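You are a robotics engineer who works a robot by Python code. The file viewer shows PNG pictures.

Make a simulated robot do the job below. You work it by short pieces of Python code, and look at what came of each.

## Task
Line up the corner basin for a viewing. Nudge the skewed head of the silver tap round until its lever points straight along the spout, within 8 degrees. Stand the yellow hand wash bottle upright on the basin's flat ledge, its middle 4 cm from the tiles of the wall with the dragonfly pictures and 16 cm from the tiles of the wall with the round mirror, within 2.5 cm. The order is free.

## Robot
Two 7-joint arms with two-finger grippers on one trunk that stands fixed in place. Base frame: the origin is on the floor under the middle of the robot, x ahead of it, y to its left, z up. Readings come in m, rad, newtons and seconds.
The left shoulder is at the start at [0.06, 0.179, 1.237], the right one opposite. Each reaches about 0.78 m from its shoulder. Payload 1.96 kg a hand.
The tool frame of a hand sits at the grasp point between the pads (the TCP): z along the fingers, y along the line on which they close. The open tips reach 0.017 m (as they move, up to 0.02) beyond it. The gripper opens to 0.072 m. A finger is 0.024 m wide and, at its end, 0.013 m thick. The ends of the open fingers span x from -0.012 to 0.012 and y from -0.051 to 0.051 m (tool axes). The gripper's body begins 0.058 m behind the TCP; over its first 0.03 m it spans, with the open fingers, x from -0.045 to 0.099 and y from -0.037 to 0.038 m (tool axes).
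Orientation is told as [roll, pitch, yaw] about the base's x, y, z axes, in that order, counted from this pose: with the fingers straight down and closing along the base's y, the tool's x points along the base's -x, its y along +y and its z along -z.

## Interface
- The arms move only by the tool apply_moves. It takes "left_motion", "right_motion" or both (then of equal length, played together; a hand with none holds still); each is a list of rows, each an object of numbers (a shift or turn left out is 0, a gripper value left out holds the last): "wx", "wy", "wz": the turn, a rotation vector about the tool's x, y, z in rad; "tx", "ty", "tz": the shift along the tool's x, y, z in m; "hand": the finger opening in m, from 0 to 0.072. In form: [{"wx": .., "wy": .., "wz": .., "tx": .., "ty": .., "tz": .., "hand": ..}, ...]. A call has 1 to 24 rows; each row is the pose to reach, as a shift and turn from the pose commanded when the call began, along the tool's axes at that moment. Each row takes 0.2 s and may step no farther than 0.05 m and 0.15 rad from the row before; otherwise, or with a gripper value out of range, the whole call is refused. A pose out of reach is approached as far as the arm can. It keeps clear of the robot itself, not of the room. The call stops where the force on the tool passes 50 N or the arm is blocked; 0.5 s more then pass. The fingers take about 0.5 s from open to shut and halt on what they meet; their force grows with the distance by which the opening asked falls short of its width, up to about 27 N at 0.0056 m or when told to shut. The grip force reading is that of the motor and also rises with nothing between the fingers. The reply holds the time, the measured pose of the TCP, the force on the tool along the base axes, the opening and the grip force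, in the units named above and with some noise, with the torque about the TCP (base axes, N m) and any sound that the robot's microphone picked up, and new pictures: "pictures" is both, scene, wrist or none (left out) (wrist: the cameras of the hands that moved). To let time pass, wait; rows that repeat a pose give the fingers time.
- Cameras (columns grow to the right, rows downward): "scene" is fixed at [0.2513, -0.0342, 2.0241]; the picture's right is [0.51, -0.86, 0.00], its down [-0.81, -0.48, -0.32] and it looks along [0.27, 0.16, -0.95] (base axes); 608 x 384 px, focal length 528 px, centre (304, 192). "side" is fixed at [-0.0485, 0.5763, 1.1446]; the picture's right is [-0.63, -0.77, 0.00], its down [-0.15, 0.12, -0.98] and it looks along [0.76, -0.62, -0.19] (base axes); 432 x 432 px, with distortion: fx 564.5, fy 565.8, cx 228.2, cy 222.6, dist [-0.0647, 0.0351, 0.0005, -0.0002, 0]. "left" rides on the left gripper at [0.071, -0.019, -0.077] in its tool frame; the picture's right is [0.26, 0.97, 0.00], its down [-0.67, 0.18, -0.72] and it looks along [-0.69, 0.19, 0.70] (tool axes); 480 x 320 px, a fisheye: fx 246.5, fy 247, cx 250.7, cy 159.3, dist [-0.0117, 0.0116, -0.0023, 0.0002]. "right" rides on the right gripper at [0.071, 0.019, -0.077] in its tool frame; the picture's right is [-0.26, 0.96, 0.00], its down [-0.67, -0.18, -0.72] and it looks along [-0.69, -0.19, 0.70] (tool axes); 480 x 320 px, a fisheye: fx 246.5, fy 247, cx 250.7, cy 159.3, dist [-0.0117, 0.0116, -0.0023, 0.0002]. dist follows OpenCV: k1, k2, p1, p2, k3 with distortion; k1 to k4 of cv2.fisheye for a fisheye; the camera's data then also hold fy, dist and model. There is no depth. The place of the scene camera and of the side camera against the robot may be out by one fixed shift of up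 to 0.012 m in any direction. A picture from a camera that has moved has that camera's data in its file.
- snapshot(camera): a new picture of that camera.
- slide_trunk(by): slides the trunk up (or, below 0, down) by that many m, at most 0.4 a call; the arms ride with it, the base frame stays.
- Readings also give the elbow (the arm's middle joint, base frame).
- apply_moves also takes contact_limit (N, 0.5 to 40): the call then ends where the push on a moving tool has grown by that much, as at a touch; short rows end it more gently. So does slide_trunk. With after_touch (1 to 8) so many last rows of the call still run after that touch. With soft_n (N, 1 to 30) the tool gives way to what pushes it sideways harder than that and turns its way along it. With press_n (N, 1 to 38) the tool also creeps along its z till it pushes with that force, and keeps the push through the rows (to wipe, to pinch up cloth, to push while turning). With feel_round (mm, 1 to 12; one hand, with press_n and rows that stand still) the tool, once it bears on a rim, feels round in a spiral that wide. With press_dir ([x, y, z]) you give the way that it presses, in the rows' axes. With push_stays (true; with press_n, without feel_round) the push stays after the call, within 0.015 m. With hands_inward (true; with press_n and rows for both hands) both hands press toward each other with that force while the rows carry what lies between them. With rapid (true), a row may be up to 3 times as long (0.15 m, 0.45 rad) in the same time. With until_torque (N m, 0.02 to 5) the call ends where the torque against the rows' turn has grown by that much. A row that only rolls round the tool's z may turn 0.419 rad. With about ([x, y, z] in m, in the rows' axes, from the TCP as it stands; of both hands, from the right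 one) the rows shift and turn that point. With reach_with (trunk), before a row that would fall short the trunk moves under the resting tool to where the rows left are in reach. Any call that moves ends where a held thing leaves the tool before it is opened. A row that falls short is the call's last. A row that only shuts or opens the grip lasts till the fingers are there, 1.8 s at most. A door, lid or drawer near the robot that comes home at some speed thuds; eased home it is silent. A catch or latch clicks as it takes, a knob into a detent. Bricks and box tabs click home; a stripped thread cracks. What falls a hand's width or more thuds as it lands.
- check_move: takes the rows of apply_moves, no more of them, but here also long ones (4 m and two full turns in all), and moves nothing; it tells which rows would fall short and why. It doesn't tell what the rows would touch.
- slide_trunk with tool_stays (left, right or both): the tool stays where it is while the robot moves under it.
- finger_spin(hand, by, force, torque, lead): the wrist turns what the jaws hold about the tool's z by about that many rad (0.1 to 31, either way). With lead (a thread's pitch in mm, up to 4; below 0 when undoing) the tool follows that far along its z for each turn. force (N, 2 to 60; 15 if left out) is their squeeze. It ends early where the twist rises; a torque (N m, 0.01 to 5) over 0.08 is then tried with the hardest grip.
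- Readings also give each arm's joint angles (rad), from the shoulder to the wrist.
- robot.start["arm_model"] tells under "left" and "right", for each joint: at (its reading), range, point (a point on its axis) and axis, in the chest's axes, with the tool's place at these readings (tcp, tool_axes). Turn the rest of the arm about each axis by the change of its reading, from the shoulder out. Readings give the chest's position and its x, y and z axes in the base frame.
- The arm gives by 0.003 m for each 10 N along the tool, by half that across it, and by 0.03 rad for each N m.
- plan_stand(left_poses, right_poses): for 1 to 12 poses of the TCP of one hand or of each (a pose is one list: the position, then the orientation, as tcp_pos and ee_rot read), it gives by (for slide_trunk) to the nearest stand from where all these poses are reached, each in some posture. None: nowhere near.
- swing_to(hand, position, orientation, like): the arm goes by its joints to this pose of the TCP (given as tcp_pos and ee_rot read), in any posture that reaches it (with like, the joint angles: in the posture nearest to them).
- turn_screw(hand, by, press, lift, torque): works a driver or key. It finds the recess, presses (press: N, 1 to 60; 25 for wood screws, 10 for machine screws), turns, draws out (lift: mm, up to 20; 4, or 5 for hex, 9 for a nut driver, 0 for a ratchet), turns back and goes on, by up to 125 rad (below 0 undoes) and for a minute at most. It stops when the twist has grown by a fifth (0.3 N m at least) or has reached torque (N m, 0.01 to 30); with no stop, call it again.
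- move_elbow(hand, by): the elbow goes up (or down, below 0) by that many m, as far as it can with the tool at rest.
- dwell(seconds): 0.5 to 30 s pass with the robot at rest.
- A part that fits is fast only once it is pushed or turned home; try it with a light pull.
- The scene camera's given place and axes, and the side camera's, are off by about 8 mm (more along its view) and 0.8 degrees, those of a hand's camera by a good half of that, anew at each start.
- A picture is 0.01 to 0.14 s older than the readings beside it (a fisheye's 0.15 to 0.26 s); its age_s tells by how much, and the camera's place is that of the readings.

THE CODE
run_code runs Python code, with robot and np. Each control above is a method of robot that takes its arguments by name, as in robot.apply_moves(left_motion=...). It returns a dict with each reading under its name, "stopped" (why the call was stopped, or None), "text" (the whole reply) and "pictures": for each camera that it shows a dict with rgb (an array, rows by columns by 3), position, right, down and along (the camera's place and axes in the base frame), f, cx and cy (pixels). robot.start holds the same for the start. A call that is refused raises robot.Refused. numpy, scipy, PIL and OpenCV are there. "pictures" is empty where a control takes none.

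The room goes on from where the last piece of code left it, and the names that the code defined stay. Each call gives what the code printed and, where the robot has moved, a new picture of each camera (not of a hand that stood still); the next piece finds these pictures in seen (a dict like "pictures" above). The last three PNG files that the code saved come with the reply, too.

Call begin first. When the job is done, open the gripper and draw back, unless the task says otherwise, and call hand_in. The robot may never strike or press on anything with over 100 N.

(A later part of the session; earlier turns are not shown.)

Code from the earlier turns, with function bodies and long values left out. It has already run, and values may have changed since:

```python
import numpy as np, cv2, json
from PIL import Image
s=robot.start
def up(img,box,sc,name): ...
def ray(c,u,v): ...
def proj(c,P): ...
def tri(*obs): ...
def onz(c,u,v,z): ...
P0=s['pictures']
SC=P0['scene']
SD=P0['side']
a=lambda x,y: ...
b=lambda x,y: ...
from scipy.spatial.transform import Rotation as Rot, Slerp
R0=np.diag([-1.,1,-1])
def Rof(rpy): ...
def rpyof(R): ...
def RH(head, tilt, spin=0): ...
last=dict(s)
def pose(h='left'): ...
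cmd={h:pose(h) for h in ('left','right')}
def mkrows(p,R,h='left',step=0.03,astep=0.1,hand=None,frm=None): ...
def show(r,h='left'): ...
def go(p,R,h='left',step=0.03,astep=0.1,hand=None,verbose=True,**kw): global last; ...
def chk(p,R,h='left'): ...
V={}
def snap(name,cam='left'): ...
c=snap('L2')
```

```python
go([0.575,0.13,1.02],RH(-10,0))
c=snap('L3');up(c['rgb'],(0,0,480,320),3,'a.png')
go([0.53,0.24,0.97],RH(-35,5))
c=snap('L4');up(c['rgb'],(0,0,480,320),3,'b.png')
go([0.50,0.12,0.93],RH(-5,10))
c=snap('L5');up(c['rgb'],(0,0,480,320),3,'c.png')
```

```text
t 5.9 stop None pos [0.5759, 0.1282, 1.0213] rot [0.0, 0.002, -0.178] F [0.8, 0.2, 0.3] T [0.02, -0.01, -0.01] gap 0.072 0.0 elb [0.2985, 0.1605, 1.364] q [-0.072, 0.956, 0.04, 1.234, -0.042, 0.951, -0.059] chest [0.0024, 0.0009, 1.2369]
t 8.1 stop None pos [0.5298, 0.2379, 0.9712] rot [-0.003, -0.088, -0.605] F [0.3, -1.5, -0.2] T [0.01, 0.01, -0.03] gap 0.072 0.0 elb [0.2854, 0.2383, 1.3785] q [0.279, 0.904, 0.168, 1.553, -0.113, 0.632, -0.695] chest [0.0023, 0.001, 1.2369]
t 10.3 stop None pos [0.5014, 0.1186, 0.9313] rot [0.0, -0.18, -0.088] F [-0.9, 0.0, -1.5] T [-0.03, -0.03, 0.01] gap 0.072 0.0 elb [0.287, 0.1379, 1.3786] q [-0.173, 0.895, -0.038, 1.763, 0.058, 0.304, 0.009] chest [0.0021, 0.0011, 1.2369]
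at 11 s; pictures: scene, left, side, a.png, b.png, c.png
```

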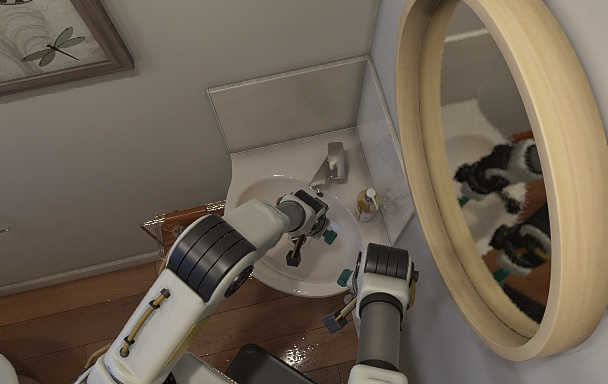

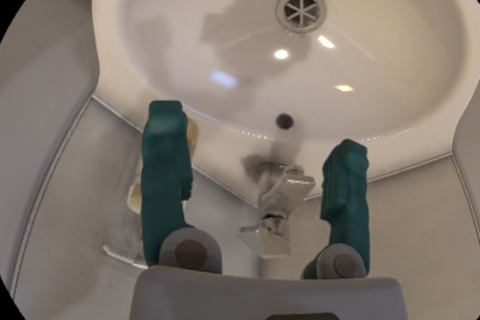

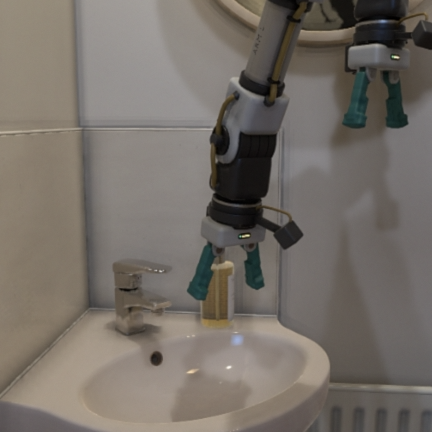

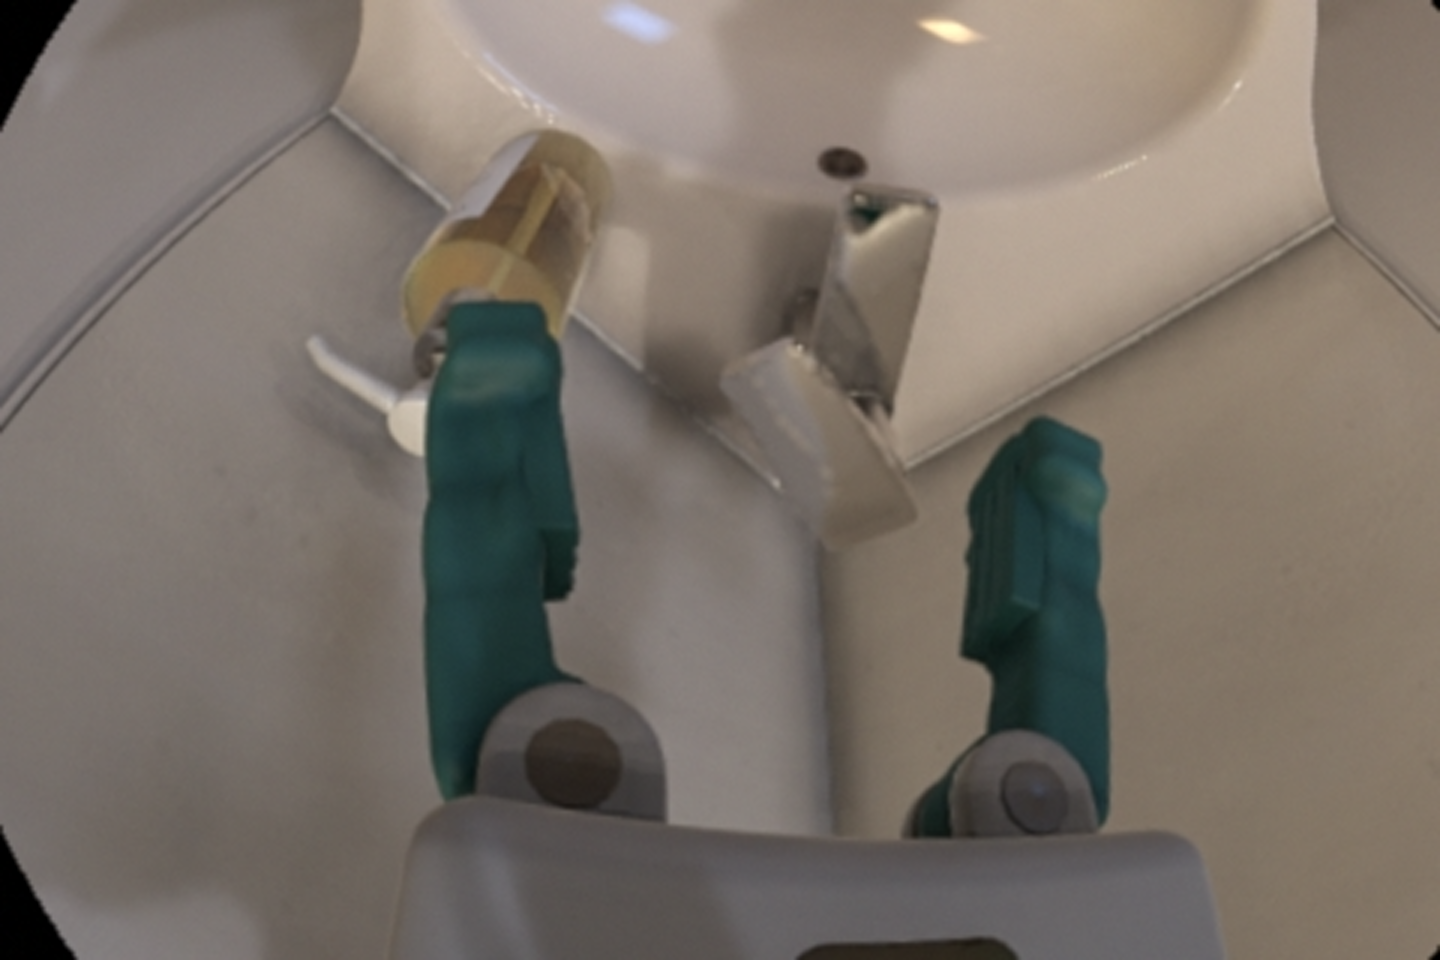

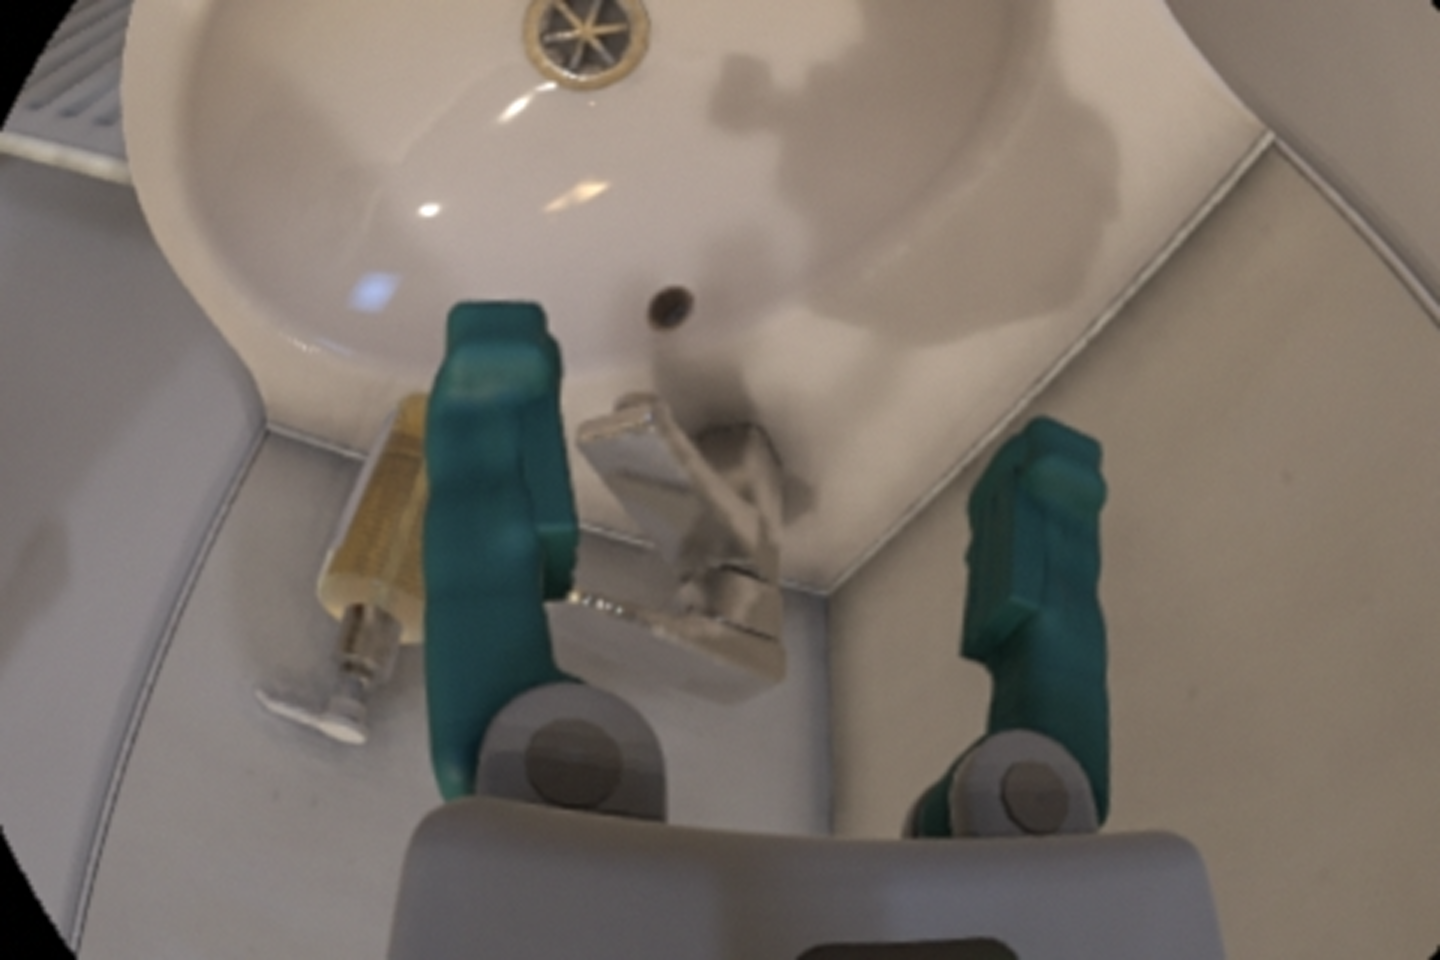

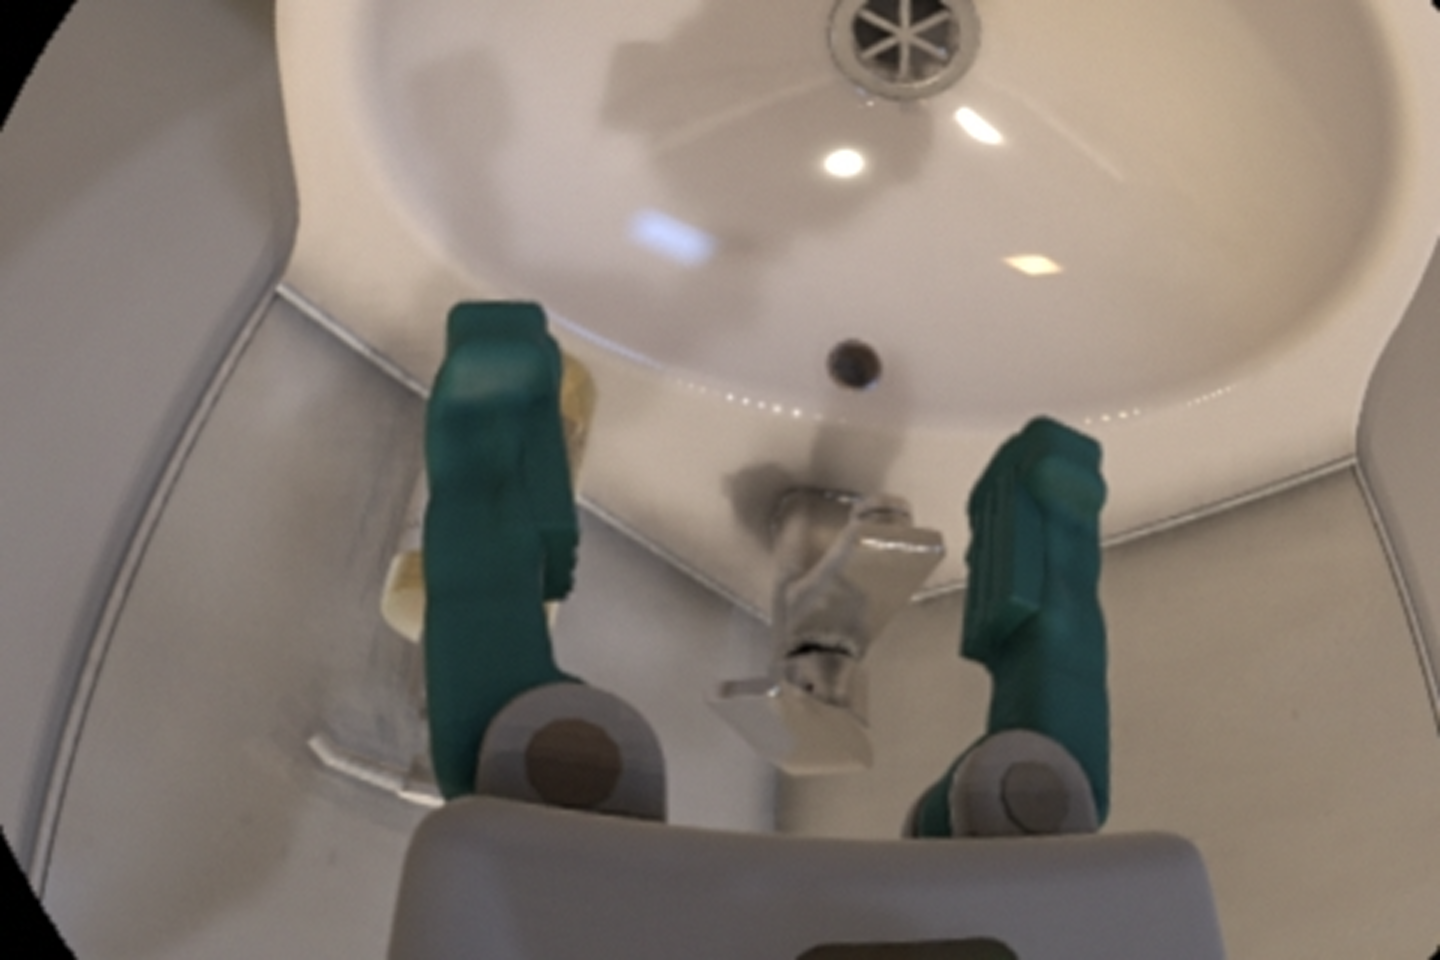

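```python
from scipy.optimize import least_squares
def px(view,x,y):
    if view=='SC':return a(x,y)[1:]
    if view=='SD':return b(x,y)[1:]
    if view=='L0':return ((x+.5)/4-.5,(y+.5)/4-.5)
    if view=='R0':return (240+(x+.5)/4-.5,(y+.5)/4-.5)
    return ((x+.5)/3-.5,(y+.5)/3-.5)
OB=dict(
tileL=dict(L0=(1177,520),L1=(1171,208),L2=(1327,145),L3=(1333,221),L4=(1272,137),L5=(1356,459),SC=(163,457),R0=(916,270)),
tileR=dict(L0=(297,362),L1=(237,5),L3=(333,112),L4=(267,426),L5=(279,288),SC=(803,822),SD=(1108,463),R0=(150,380)),
corner=dict(L4=(829,595),SC=(663,348),SD=(357,435)),
over=dict(L1=(680,77),L3=(842,162),L4=(670,307),L5=(854,364),SC=(519,615),SD=(625,633),R0=(541,332)),
drain=dict(L0=(739,190),L4=(586,30),L5=(904,36),SC=(436,792),R0=(477,102)),
pump=dict(L0=(322,660),L1=(262,317),L2=(249,178),SC=(724,610),SD=(868,126)),
noz=dict(L0=(260,603),L1=(186,257),L2=(148,86),L3=(313,344),L4=(260,693),L5=(315,742),SC=(750,675),SD=(962,143)),
topL=dict(L1=(1340,888),SC=(73,205)),
ltR=dict(L1=(503,279),L2=(592,155),L3=(722,377),L5=(706,698),SC=(615,552)),
ltL=dict(L1=(556,263),L2=(675,118),L3=(792,338),L5=(778,682),SC=(567,556)),
lbR=dict(L2=(703,355),L3=(832,548),L5=(788,772),L1=(598,419),SC=(610,410)),
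lbL=dict(L2=(792,335),L3=(916,518),L5=(873,764),L1=(667,405),SC=(554,411)),
spR=dict(L3=(850,188),L4=(578,437),L5=(858,540),L1=(625,143)),
spL=dict(L3=(938,200),L4=(660,408),L5=(944,548),L1=(705,148),SC=(476,582)))
def adj(c,d):
    M=np.stack([c['right'],c['down'],c['along']],1)
    M2=M@Rot.from_rotvec(d[3:]).as_matrix()
    c2=dict(c);c2['position']=c['position']+M@d[:3];c2['right'],c2['down'],c2['along']=M2.T
    return c2
grp=lambda v:{'SC':1,'SD':2}.get(v,0 if v[0]=='L' else 3)
def BA():
    names=list(OB);views=sorted({v for o in OB.values() for v in o if v[0]=='L'})
    X0=np.array([tri(*[(V[v],*px(v,*p)) for v,p in OB[n].items()])[0] for n in names])
    def res(x):
        D=x[:24].reshape(4,6);E=x[24:24+6*len(views)].reshape(-1,6);X=x[24+6*len(views):].reshape(-1,3)
        C={v:adj(V[v],D[grp(v)]+(E[views.index(v)] if v in views else 0)) for v in views+['SC','SD','R0']}
        r=[]
        for n,P in zip(names,X):
            w=1.5 if n[:2] in('lt','lb','sp') else 0.7
            for v,p in OB[n].items(): r+=list((proj(C[v],P)[0]-px(v,*p))/w)
        sig=np.array([[.003]*3+[.006]*3,[.008]*3+[.01]*3,[.008]*3+[.01]*3,[.003]*3+[.006]*3])
        return np.r_[r,(D/sig).ravel(),(E/np.array([.0005]*3+[.002]*3)).ravel()]
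    o=least_squares(res,np.r_[np.zeros(24+6*len(views)),X0.ravel()],loss='soft_l1',x_scale=0.01)
    D=o.x[:24].reshape(4,6);X=dict(zip(names,o.x[24+6*len(views):].reshape(-1,3)))
    print(D,np.sqrt(np.mean(o.fun**2)))
    for n in names: print(n,X[n],{v:np.round(proj(adj(V[v],D[grp(v)]),X[n])[0]-px(v,*p),1).tolist() for v,p in OB[n].items()})
    return D,X
D,X=BA()
for n in('tileL','tileR'):
    d=X[n]-X['corner'];print(n,np.degrees(np.arctan2(d[1],d[0])),np.linalg.norm(d))
d=(X['ltR']+X['ltL']-X['lbR']-X['lbL'])/2;print('lever',np.degrees(np.arctan2(d[1],d[0])),d)
```

```text
[[-0.0025 -0.0062 -0.0012  0.0125 -0.0045  0.0031]
 [-0.007   0.0025 -0.0074 -0.0007 -0.0168 -0.0129]
 [ 0.0071  0.0024 -0.0001  0.0008  0.0007 -0.008 ]
 [ 0.0009  0.0011  0.0006 -0.0048  0.0012 -0.0017]] 0.5076981024109254
tileL [0.5719 0.4039 0.8215] {'L0': [0.1, -0.1], 'L1': [-0.7, 0.7], 'L2': [-0.3, -0.6], 'L3': [0.2, -0.2], 'L4': [0.9, -1.0], 'L5': [-0.7, 1.3], 'SC': [0.0, -0.2], 'R0': [-0.4, -0.7]}
tileR [ 0.5756 -0.046   0.8195] {'L0': [-0.0, -0.1], 'L1': [-0.4, -0.3], 'L3': [-0.1, -0.6], 'L4': [0.8, 0.2], 'L5': [0.1, 0.5], 'SC': [0.0, 0.4], 'SD': [-0.4, 0.0], 'R0': [-0.2, 0.0]}
corner [0.8003 0.178  0.8173] {'L4': [0.0, -0.5], 'SC': [-0.2, -0.5], 'SD': [-0.1, -0.2]}
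over [0.6058 0.1657 0.7926] {'L1': [-0.2, 0.6], 'L3': [0.2, -0.2], 'L4': [0.3, -0.3], 'L5': [-0.3, 0.5], 'SC': [0.0, 0.5], 'SD': [0.5, 0.5], 'R0': [0.4, 0.4]}
drain [0.4997 0.1618 0.7182] {'L0': [0.3, 0.4], 'L4': [0.1, -0.1], 'L5': [-0.3, -0.4], 'SC': [0.1, -0.2], 'R0': [0.3, 0.2]}
pump [0.6154 0.047  0.9648] {'L0': [0.5, 0.2], 'L1': [-0.3, 1.3], 'L2': [-0.3, -1.0], 'SC': [0.1, 0.2], 'SD': [0.3, 0.3]}
noz [0.5941 0.0186 0.9597] {'L0': [0.6, -0.2], 'L1': [-0.5, -0.1], 'L2': [-0.3, -0.6], 'L3': [-0.0, -0.5], 'L4': [0.4, 0.6], 'L5': [-0.1, -0.3], 'SC': [0.1, -0.5], 'SD': [-0.2, -0.7]}
topL [0.5764 0.4082 1.1218] {'L1': [-0.5, 0.4], 'SC': [-0.2, 0.1]}
ltR [0.6309 0.1211 0.9186] {'L1': [-0.3, 1.7], 'L2': [-0.2, -1.7], 'L3': [0.4, -0.2], 'L5': [-0.9, -0.2], 'SC': [-0.3, -0.7]}
ltL [0.6162 0.1407 0.9168] {'L1': [0.2, -0.4], 'L2': [-0.3, -0.6], 'L3': [0.8, -0.3], 'L5': [-1.2, 0.5], 'SC': [0.8, -0.5]}
lbR [0.6997 0.1645 0.9242] {'L2': [-2.1, -0.4], 'L3': [0.1, -0.1], 'L5': [1.3, -0.3], 'L1': [0.0, 0.6], 'SC': [-0.1, 0.5]}
lbL [0.6818 0.1918 0.9232] {'L2': [-0.1, 0.1], 'L3': [0.2, -0.6], 'L5': [-0.8, -0.4], 'L1': [-0.4, 0.9], 'SC': [-0.4, 0.8]}
spR [0.5817 0.1557 0.8852] {'L3': [0.7, 0.6], 'L4': [-0.1, -0.1], 'L5': [-1.3, 0.4], 'L1': [0.7, -1.0]}
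spL [0.5822 0.1834 0.8825] {'L3': [0.0, -0.3], 'L4': [-0.0, 0.8], 'L5': [-0.2, -1.1], 'L1': [0.1, 1.7], 'SC': [-0.5, 0.9]}
tileL 135.32794861485405 0.32130607694712415
tileR -135.09576341544445 0.3172709255332876
lever -144.9172149534464 [-0.0672 -0.0472 -0.006 ]
at 11 s; pictures: none, as the robot has not moved
```

```python
def C(v): return adj(V[v],D[grp(v)])
p,R=pose()
c=snap('L6');p,R=np.array(last['left_tcp_pos']),Rof(last['left_ee_rot'])
im=cv2.resize(c['rgb'],None,fx=3,fy=3,interpolation=cv2.INTER_CUBIC)
pts=np.array([[x,y,0.017] for x in(-.012,.012) for y in(-.051,-.038,.038,.051)]+[[0,0,0]])
for cc,col in((c,(255,0,0)),(C('L6'),(0,255,0))):
    for u in proj(cc,p+pts@R.T): cv2.circle(im,tuple(int(round(t)) for t in (u+.5)*3-.5),4,col,-1)
Image.fromarray(im[200:900,300:1300]).save('a.png')
print(R.T@(c['position']-p))
# symmetric pivot
for cc in(c,C('L6')):
    o1,d1=ray(cc,*px('L6',572,763));o2,d2=ray(cc,*px('L6',1035,797))
    o=R.T@(o1-p);d1=R.T@d1;d2=R.T@d2
    for x in(.012,.015,.018): print(x,o+d1*(x-o[0])/d1[0],o+d2*(x-o[0])/d2[0])
```

```text
[ 0.0732 -0.0196 -0.0778]
0.012 [ 0.012  -0.0192 -0.0539] [ 0.012   0.0271 -0.0539]
0.015 [ 0.015  -0.0192 -0.0551] [ 0.015   0.0248 -0.0551]
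0.018 [ 0.018  -0.0192 -0.0562] [ 0.018   0.0225 -0.0562]
0.012 [ 0.012  -0.0234 -0.0477] [ 0.012   0.0263 -0.0476]
0.015 [ 0.015  -0.0234 -0.0489] [ 0.015   0.024  -0.0488]
0.018 [ 0.018  -0.0234 -0.0501] [ 0.018   0.0217 -0.05  ]
at 11 s; pictures: scene, side, a.png
```

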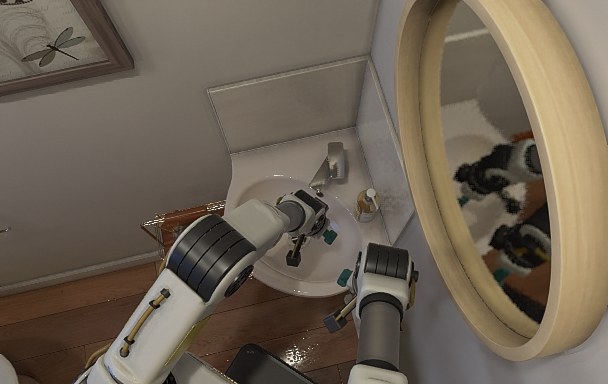

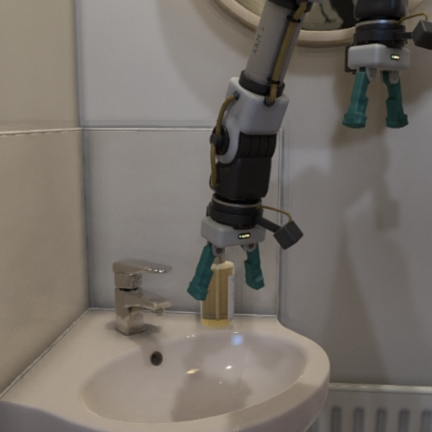

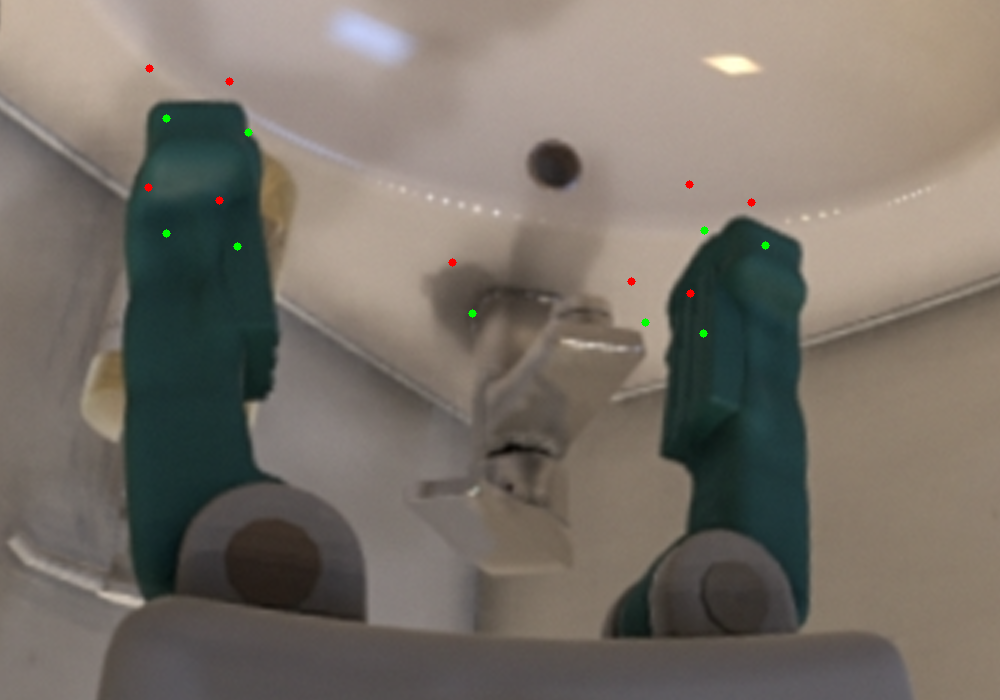

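```python
Rp=RH(-37,50)
G=np.array([0.6154,0.047,0.885])
go(G-0.11*Rp[:,2],Rp)
c=snap('L7');up(c['rgb'],(0,0,480,320),3,'a.png')
c=snap('S7','side');up(c['rgb'],(80,130,340,380),4,'b.png')
```

```text
t 13.7 stop None pos [0.5486, 0.0977, 0.9566] rot [0.007, -0.872, -0.645] F [0.8, -0.4, 0.4] T [0.01, 0.01, -0.01] gap 0.072 0.1 elb [0.2841, 0.3053, 1.3269] q [0.6, 1.126, 0.644, 1.869, -0.6, -0.3, -0.459] chest [0.0021, 0.0013, 1.2369]
at 15 s; pictures: scene, left, side, a.png, b.png
```

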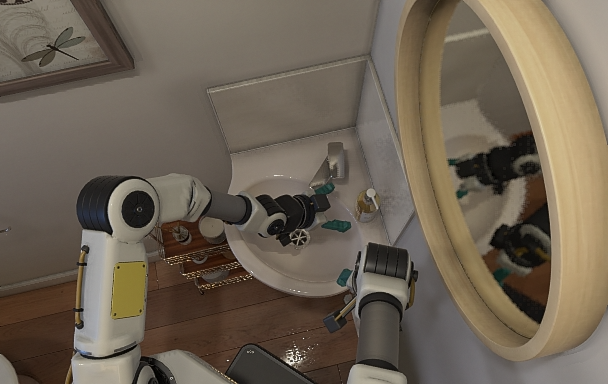

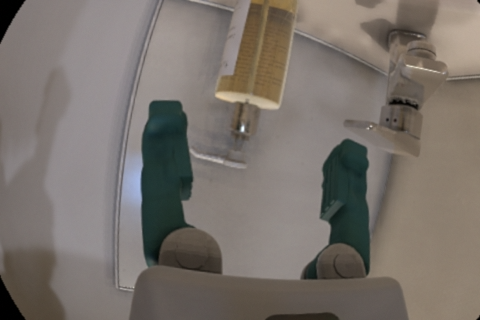

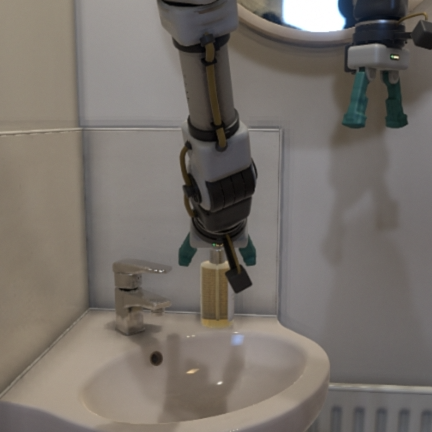

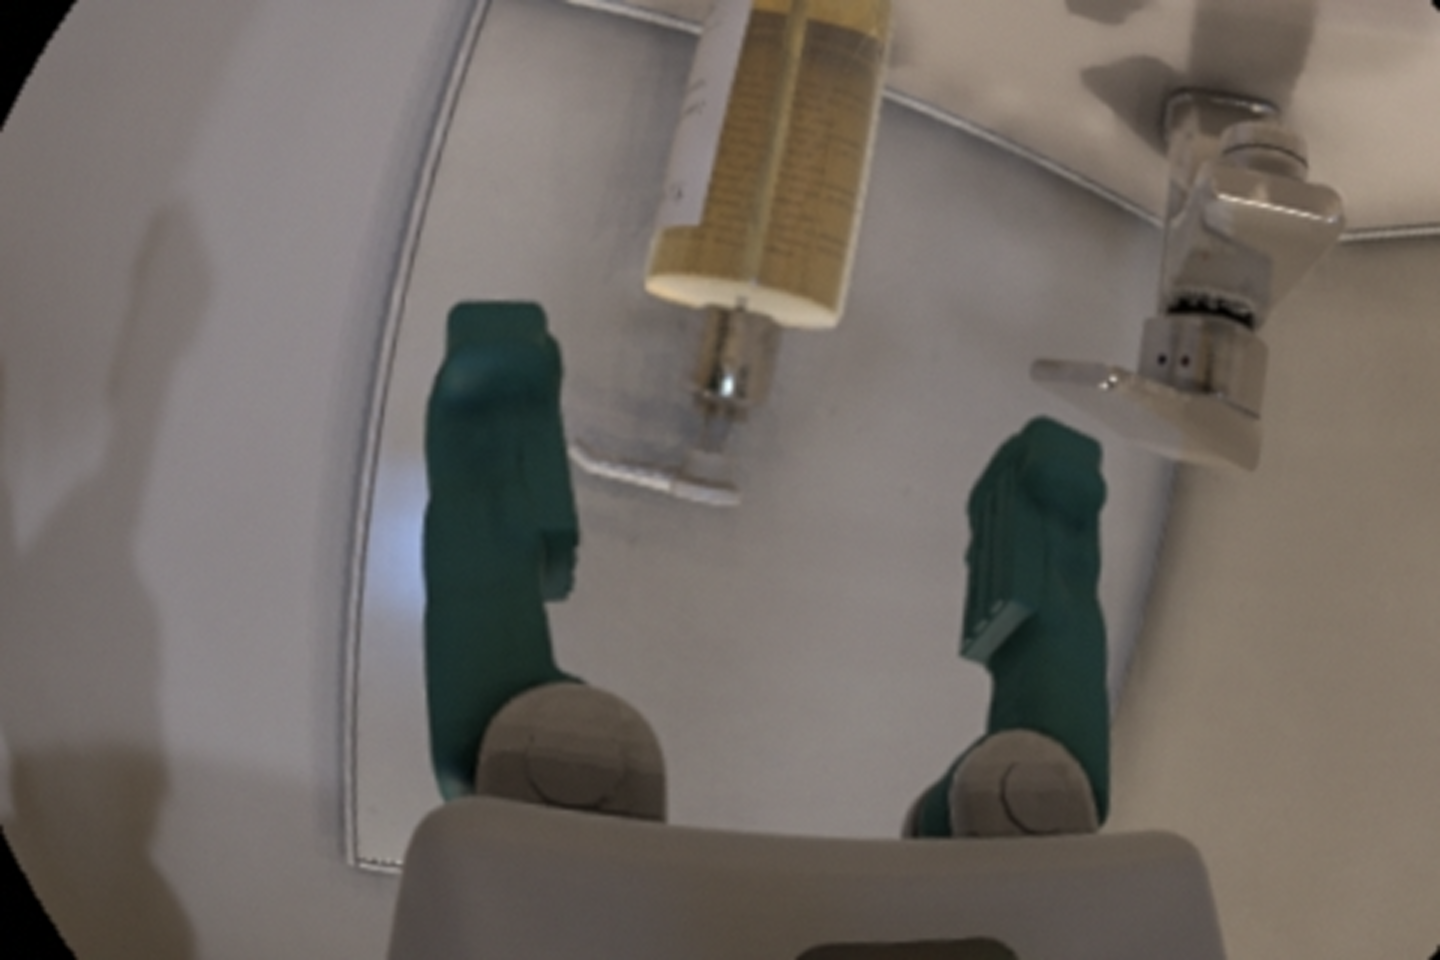

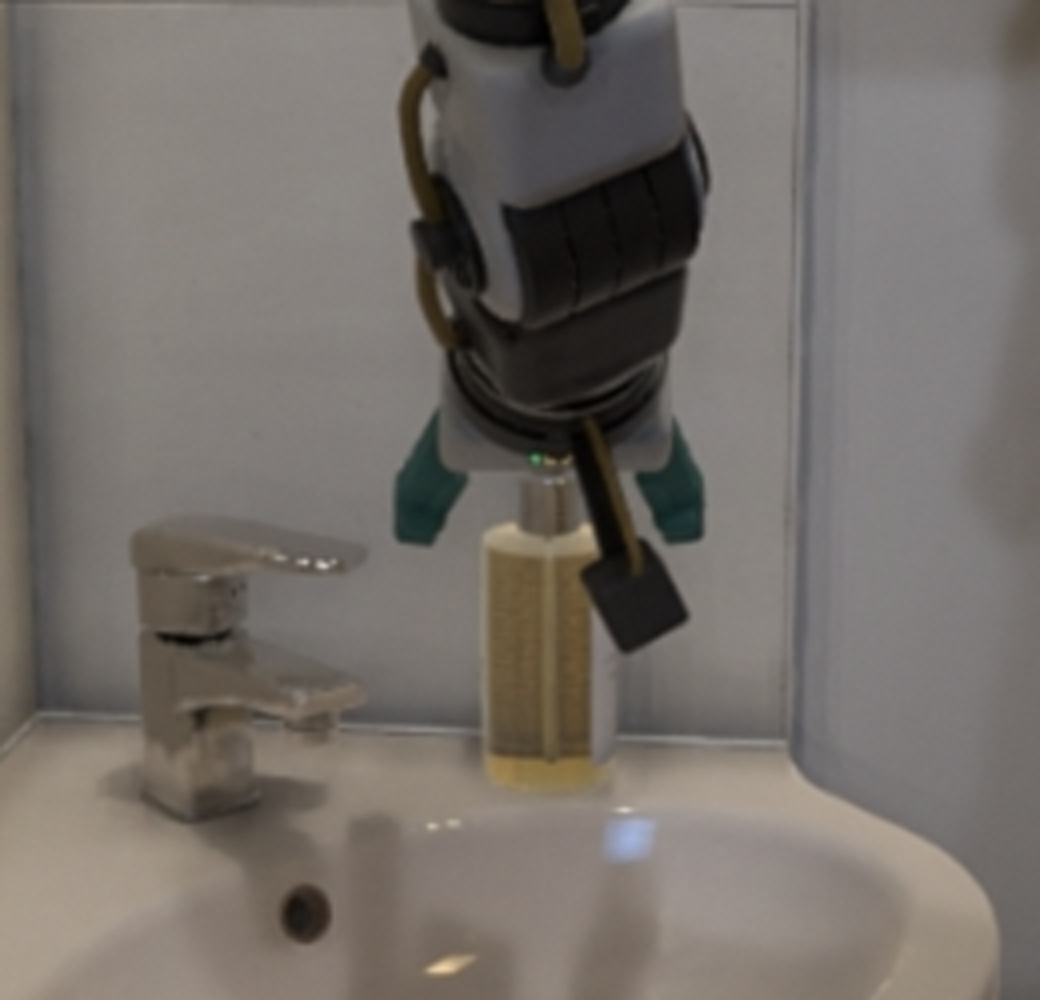

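```python
OB['pump']['L7']=(703,497);OB['noz']['L7']=(577,447);OB['ltR']['L7']=(1033,368);OB['ltL']['L7']=(1135,378);OB['lbL']['L7']=(1255,468);OB['spR']['L7']=(1207,193);OB['spL']['L7']=(1340,215)
OB['topR']=dict(L7=(353,862),SD=(1121,(128-200+.5)*4),SC=(897,686))
D,X=BA()
# bottle silhouettes
sil=[('L7',(648,280)),('L7',(838,320)),('L7',(700,35)),('L7',(884,90)),('L1',(268,190)),('L1',(378,250)),('L1',(345,80)),('L1',(440,150)),('L3',(410,270)),('L3',(585,260)),('SD',(803,400)),('SD',(938,400))]
def rs(x):
    r=[]
    for v,p in sil:
        o,d=ray(C(v),*px(v,*p));n=np.array([-d[1],d[0]]);n/=np.linalg.norm(n)
        r.append(abs(n@(x[:2]-o[:2]))-x[2])
    return r
o=least_squares(rs,[0.615,0.047,0.025]);print(o.x,o.fun);B=o.x
def atxy(c,u,v,xy):
    o,d=ray(c,u,v);t=(np.array(xy)-o[:2])@d[:2]/(d[:2]@d[:2]);return o+t*d
print(atxy(C('L7'),*px('L7',648,288),B[:2]),atxy(C('L7'),*px('L7',835,325),B[:2]),atxy(C('SD'),*px('SD',803,262),B[:2]),atxy(C('SD'),*px('SD',806,497),B[:2]))
```

```text
[[-0.0038 -0.0036 -0.0041  0.011  -0.0038  0.0044]
 [-0.0042 -0.0013 -0.0105 -0.0033 -0.0184 -0.0148]
 [ 0.0094  0.0006  0.0018  0.0026  0.0001 -0.0019]
 [ 0.      0.0028 -0.0007 -0.0056  0.0021 -0.0007]] 0.6485117437184746
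tileL [0.5715 0.4025 0.8261] {'L0': [0.1, -0.5], 'L1': [-0.9, 0.8], 'L2': [-0.5, -0.5], 'L3': [0.4, -0.7], 'L4': [0.7, -0.7], 'L5': [-0.8, 1.4], 'SC': [0.1, -0.4], 'R0': [-0.1, -0.6]}
tileR [ 0.5753 -0.047   0.8231] {'L0': [-0.1, -0.4], 'L1': [-0.4, -0.1], 'L3': [-0.1, -1.0], 'L4': [1.0, 0.2], 'L5': [0.3, 0.5], 'SC': [-0.1, 0.7], 'SD': [-0.3, -0.2], 'R0': [-0.5, 0.1]}
corner [0.7986 0.1771 0.8229] {'L4': [-0.1, -0.2], 'SC': [-0.2, -0.5], 'SD': [-0.1, -0.1]}
over [0.6055 0.1646 0.7967] {'L1': [-0.4, 0.8], 'L3': [0.2, -0.6], 'L4': [0.2, -0.1], 'L5': [-0.3, 0.5], 'SC': [0.0, 0.4], 'SD': [0.5, 0.8], 'R0': [0.4, 0.5]}
drain [0.4996 0.161  0.7221] {'L0': [0.2, 0.0], 'L4': [0.1, 0.1], 'L5': [-0.3, -0.3], 'SC': [-0.0, -0.4], 'R0': [0.3, 0.1]}
pump [0.6144 0.0458 0.9691] {'L0': [0.2, -0.1], 'L1': [-0.6, 1.5], 'L2': [-0.8, -0.8], 'SC': [-0.0, 0.7], 'SD': [0.1, -0.2], 'L7': [1.3, 0.1]}
noz [0.594  0.0169 0.963 ] {'L0': [0.4, -0.6], 'L1': [-0.5, 0.0], 'L2': [-0.3, -0.1], 'L3': [-0.2, -1.0], 'L4': [0.8, 0.4], 'L5': [-0.1, -1.0], 'SC': [0.3, -0.0], 'SD': [-0.5, -0.9], 'L7': [0.3, 0.9]}
topL [0.5759 0.4069 1.1262] {'L1': [-0.8, 0.5], 'SC': [-0.4, 0.2]}
ltR [0.6318 0.1197 0.921 ] {'L1': [-0.2, 1.7], 'L2': [-0.3, -1.2], 'L3': [0.1, -0.6], 'L5': [-1.1, -1.5], 'SC': [0.1, -0.7], 'L7': [0.7, 1.1]}
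ltL [0.6155 0.14   0.9213] {'L1': [0.4, -0.0], 'L2': [0.1, -0.1], 'L3': [1.4, -0.8], 'L5': [-0.6, 0.9], 'SC': [0.6, -0.4], 'L7': [-6.6, -0.3]}
lbR [0.6993 0.1632 0.9284] {'L2': [-2.3, -0.1], 'L3': [0.2, -0.5], 'L5': [1.3, -0.4], 'L1': [-0.1, 0.7], 'SC': [0.1, 0.6]}
lbL [0.6801 0.1901 0.9286] {'L2': [-0.5, 0.3], 'L3': [0.4, -1.0], 'L5': [-0.8, 0.1], 'L1': [-0.8, 1.2], 'SC': [-0.4, 1.3], 'L7': [0.9, -0.2]}
spR [0.5815 0.1543 0.889 ] {'L3': [0.3, 0.1], 'L4': [-0.2, 0.2], 'L5': [-1.8, 0.1], 'L1': [0.3, -0.8], 'L7': [1.3, 0.3]}
spL [0.5819 0.1819 0.8871] {'L3': [-0.2, -0.6], 'L4': [-0.5, 1.6], 'L5': [-0.6, -0.7], 'L1': [-0.5, 2.2], 'SC': [-0.4, 1.0], 'L7': [2.0, -0.1]}
topR [ 0.5748 -0.0472  1.1233] {'L7': [0.1, 0.7], 'SD': [0.3, 0.5], 'SC': [0.1, -1.7]}
[0.621  0.0412 0.0268] [-0.0002 -0.0007  0.0019  0.0003 -0.0024  0.0002  0.0009  0.0018 -0.0012
 -0.0003 -0.0012  0.0011]
[0.6052 0.0204 0.9175] [0.6307 0.0649 0.9174] [0.6359 0.0615 0.9132] [0.6357 0.0611 0.8164]
at 15 s; pictures: none, as the robot has not moved
```

```python
def overlay(v,polys,box,sc):
    c=C(v) if v[0]!='S' or v in('SC','SD') else adj(V[v],D[2] if V[v]['rgb'].shape[0]==432 else D[1])
    x0,y0,x1,y1=box
    im=cv2.resize(V[v]['rgb'][y0:y1,x0:x1],None,fx=sc,fy=sc,interpolation=cv2.INTER_CUBIC)
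    for P,col in polys:
        u=(proj(c,P)-[x0,y0]+.5)*sc-.5
        cv2.polylines(im,[np.round(u*8).astype(np.int32)],False,col,1,cv2.LINE_AA,3)
    return im
def circ(xy,z,r): t=np.linspace(0,2*np.pi,40);return np.c_[xy[0]+r*np.cos(t),xy[1]+r*np.sin(t),np.full(40,z)]
def bott(xy,z0=0.820,r=0.0255): return [(circ(xy,z0,r),(255,0,0)),(circ(xy,z0+0.097,r),(255,0,0)),(circ(xy,z0+0.149,0.009),(0,255,0))]
xy=X['pump'][:2]
ims=[overlay('SC',bott(xy),(340,175,400,235),8),overlay('L1',bott(xy),(50,0,170,120),4),overlay('L3',bott(xy),(100,35,220,155),4),overlay('L0',bott(xy),(55,95,135,175),6),overlay('SD',bott(xy),(160,220,280,340),4),overlay('L7',bott(xy),(160,10,320,170),3)]
Image.fromarray(np.vstack([np.hstack(ims[:3]),np.hstack(ims[3:])])).save('a.png')
```

```text
at 15 s; pictures: a.png
```

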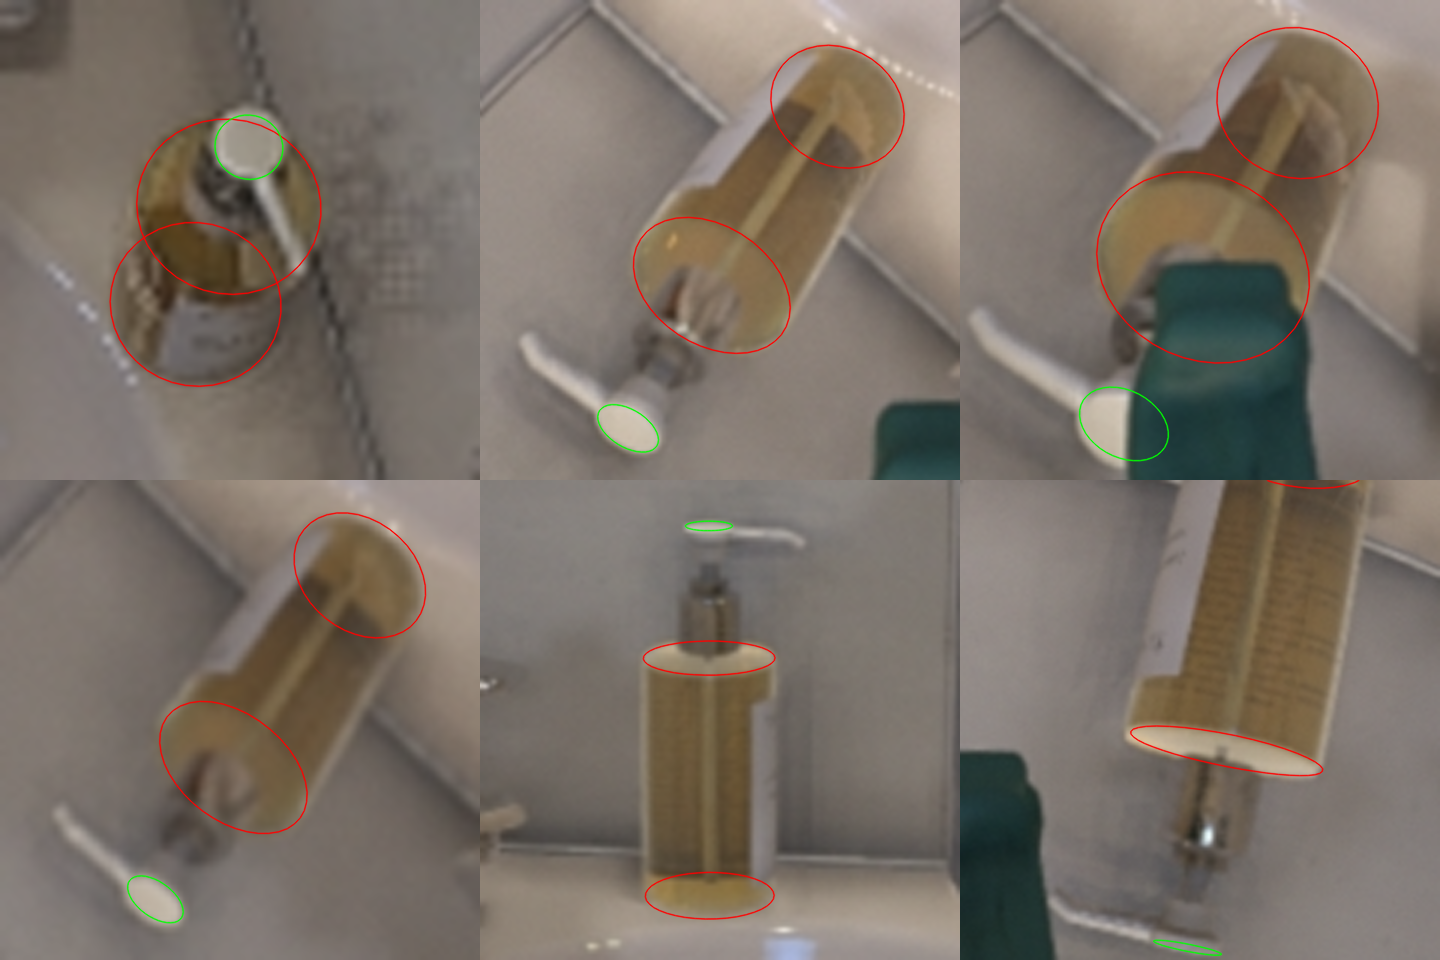

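```python
G=np.array([0.6144,0.0460,0.886])
go(G-0.05*Rp[:,2],Rp,step=0.015)
c=snap('L8');up(c['rgb'],(0,0,480,320),3,'a.png')
go(G,Rp,step=0.01,contact_limit=3)
c=snap('L9');up(c['rgb'],(0,0,480,320),3,'b.png')
c=snap('S9','scene');up(c['rgb'],(280,130,420,260),7,'c.png')
```

```text
t 15.9 stop None pos [0.584, 0.0677, 0.9191] rot [0.0, -0.873, -0.645] F [0.0, -0.9, -0.3] T [-0.01, -0.02, 0.01] gap 0.072 0.1 elb [0.3079, 0.2806, 1.283] q [0.464, 1.293, 0.621, 1.63, -0.595, -0.26, -0.457] chest [0.0024, 0.0011, 1.2369]
t 19.0 stop None pos [0.6149, 0.0447, 0.8854] rot [0.0, -0.873, -0.645] F [0.3, 0.4, -0.1] T [-0.02, 0.02, 0.01] gap 0.072 0.1 elb [0.3187, 0.2563, 1.239] q [0.367, 1.466, 0.646, 1.374, -0.63, -0.187, -0.449] chest [0.0024, 0.001, 1.2369]
at 20 s; pictures: scene, left, side, a.png, b.png, c.png
```

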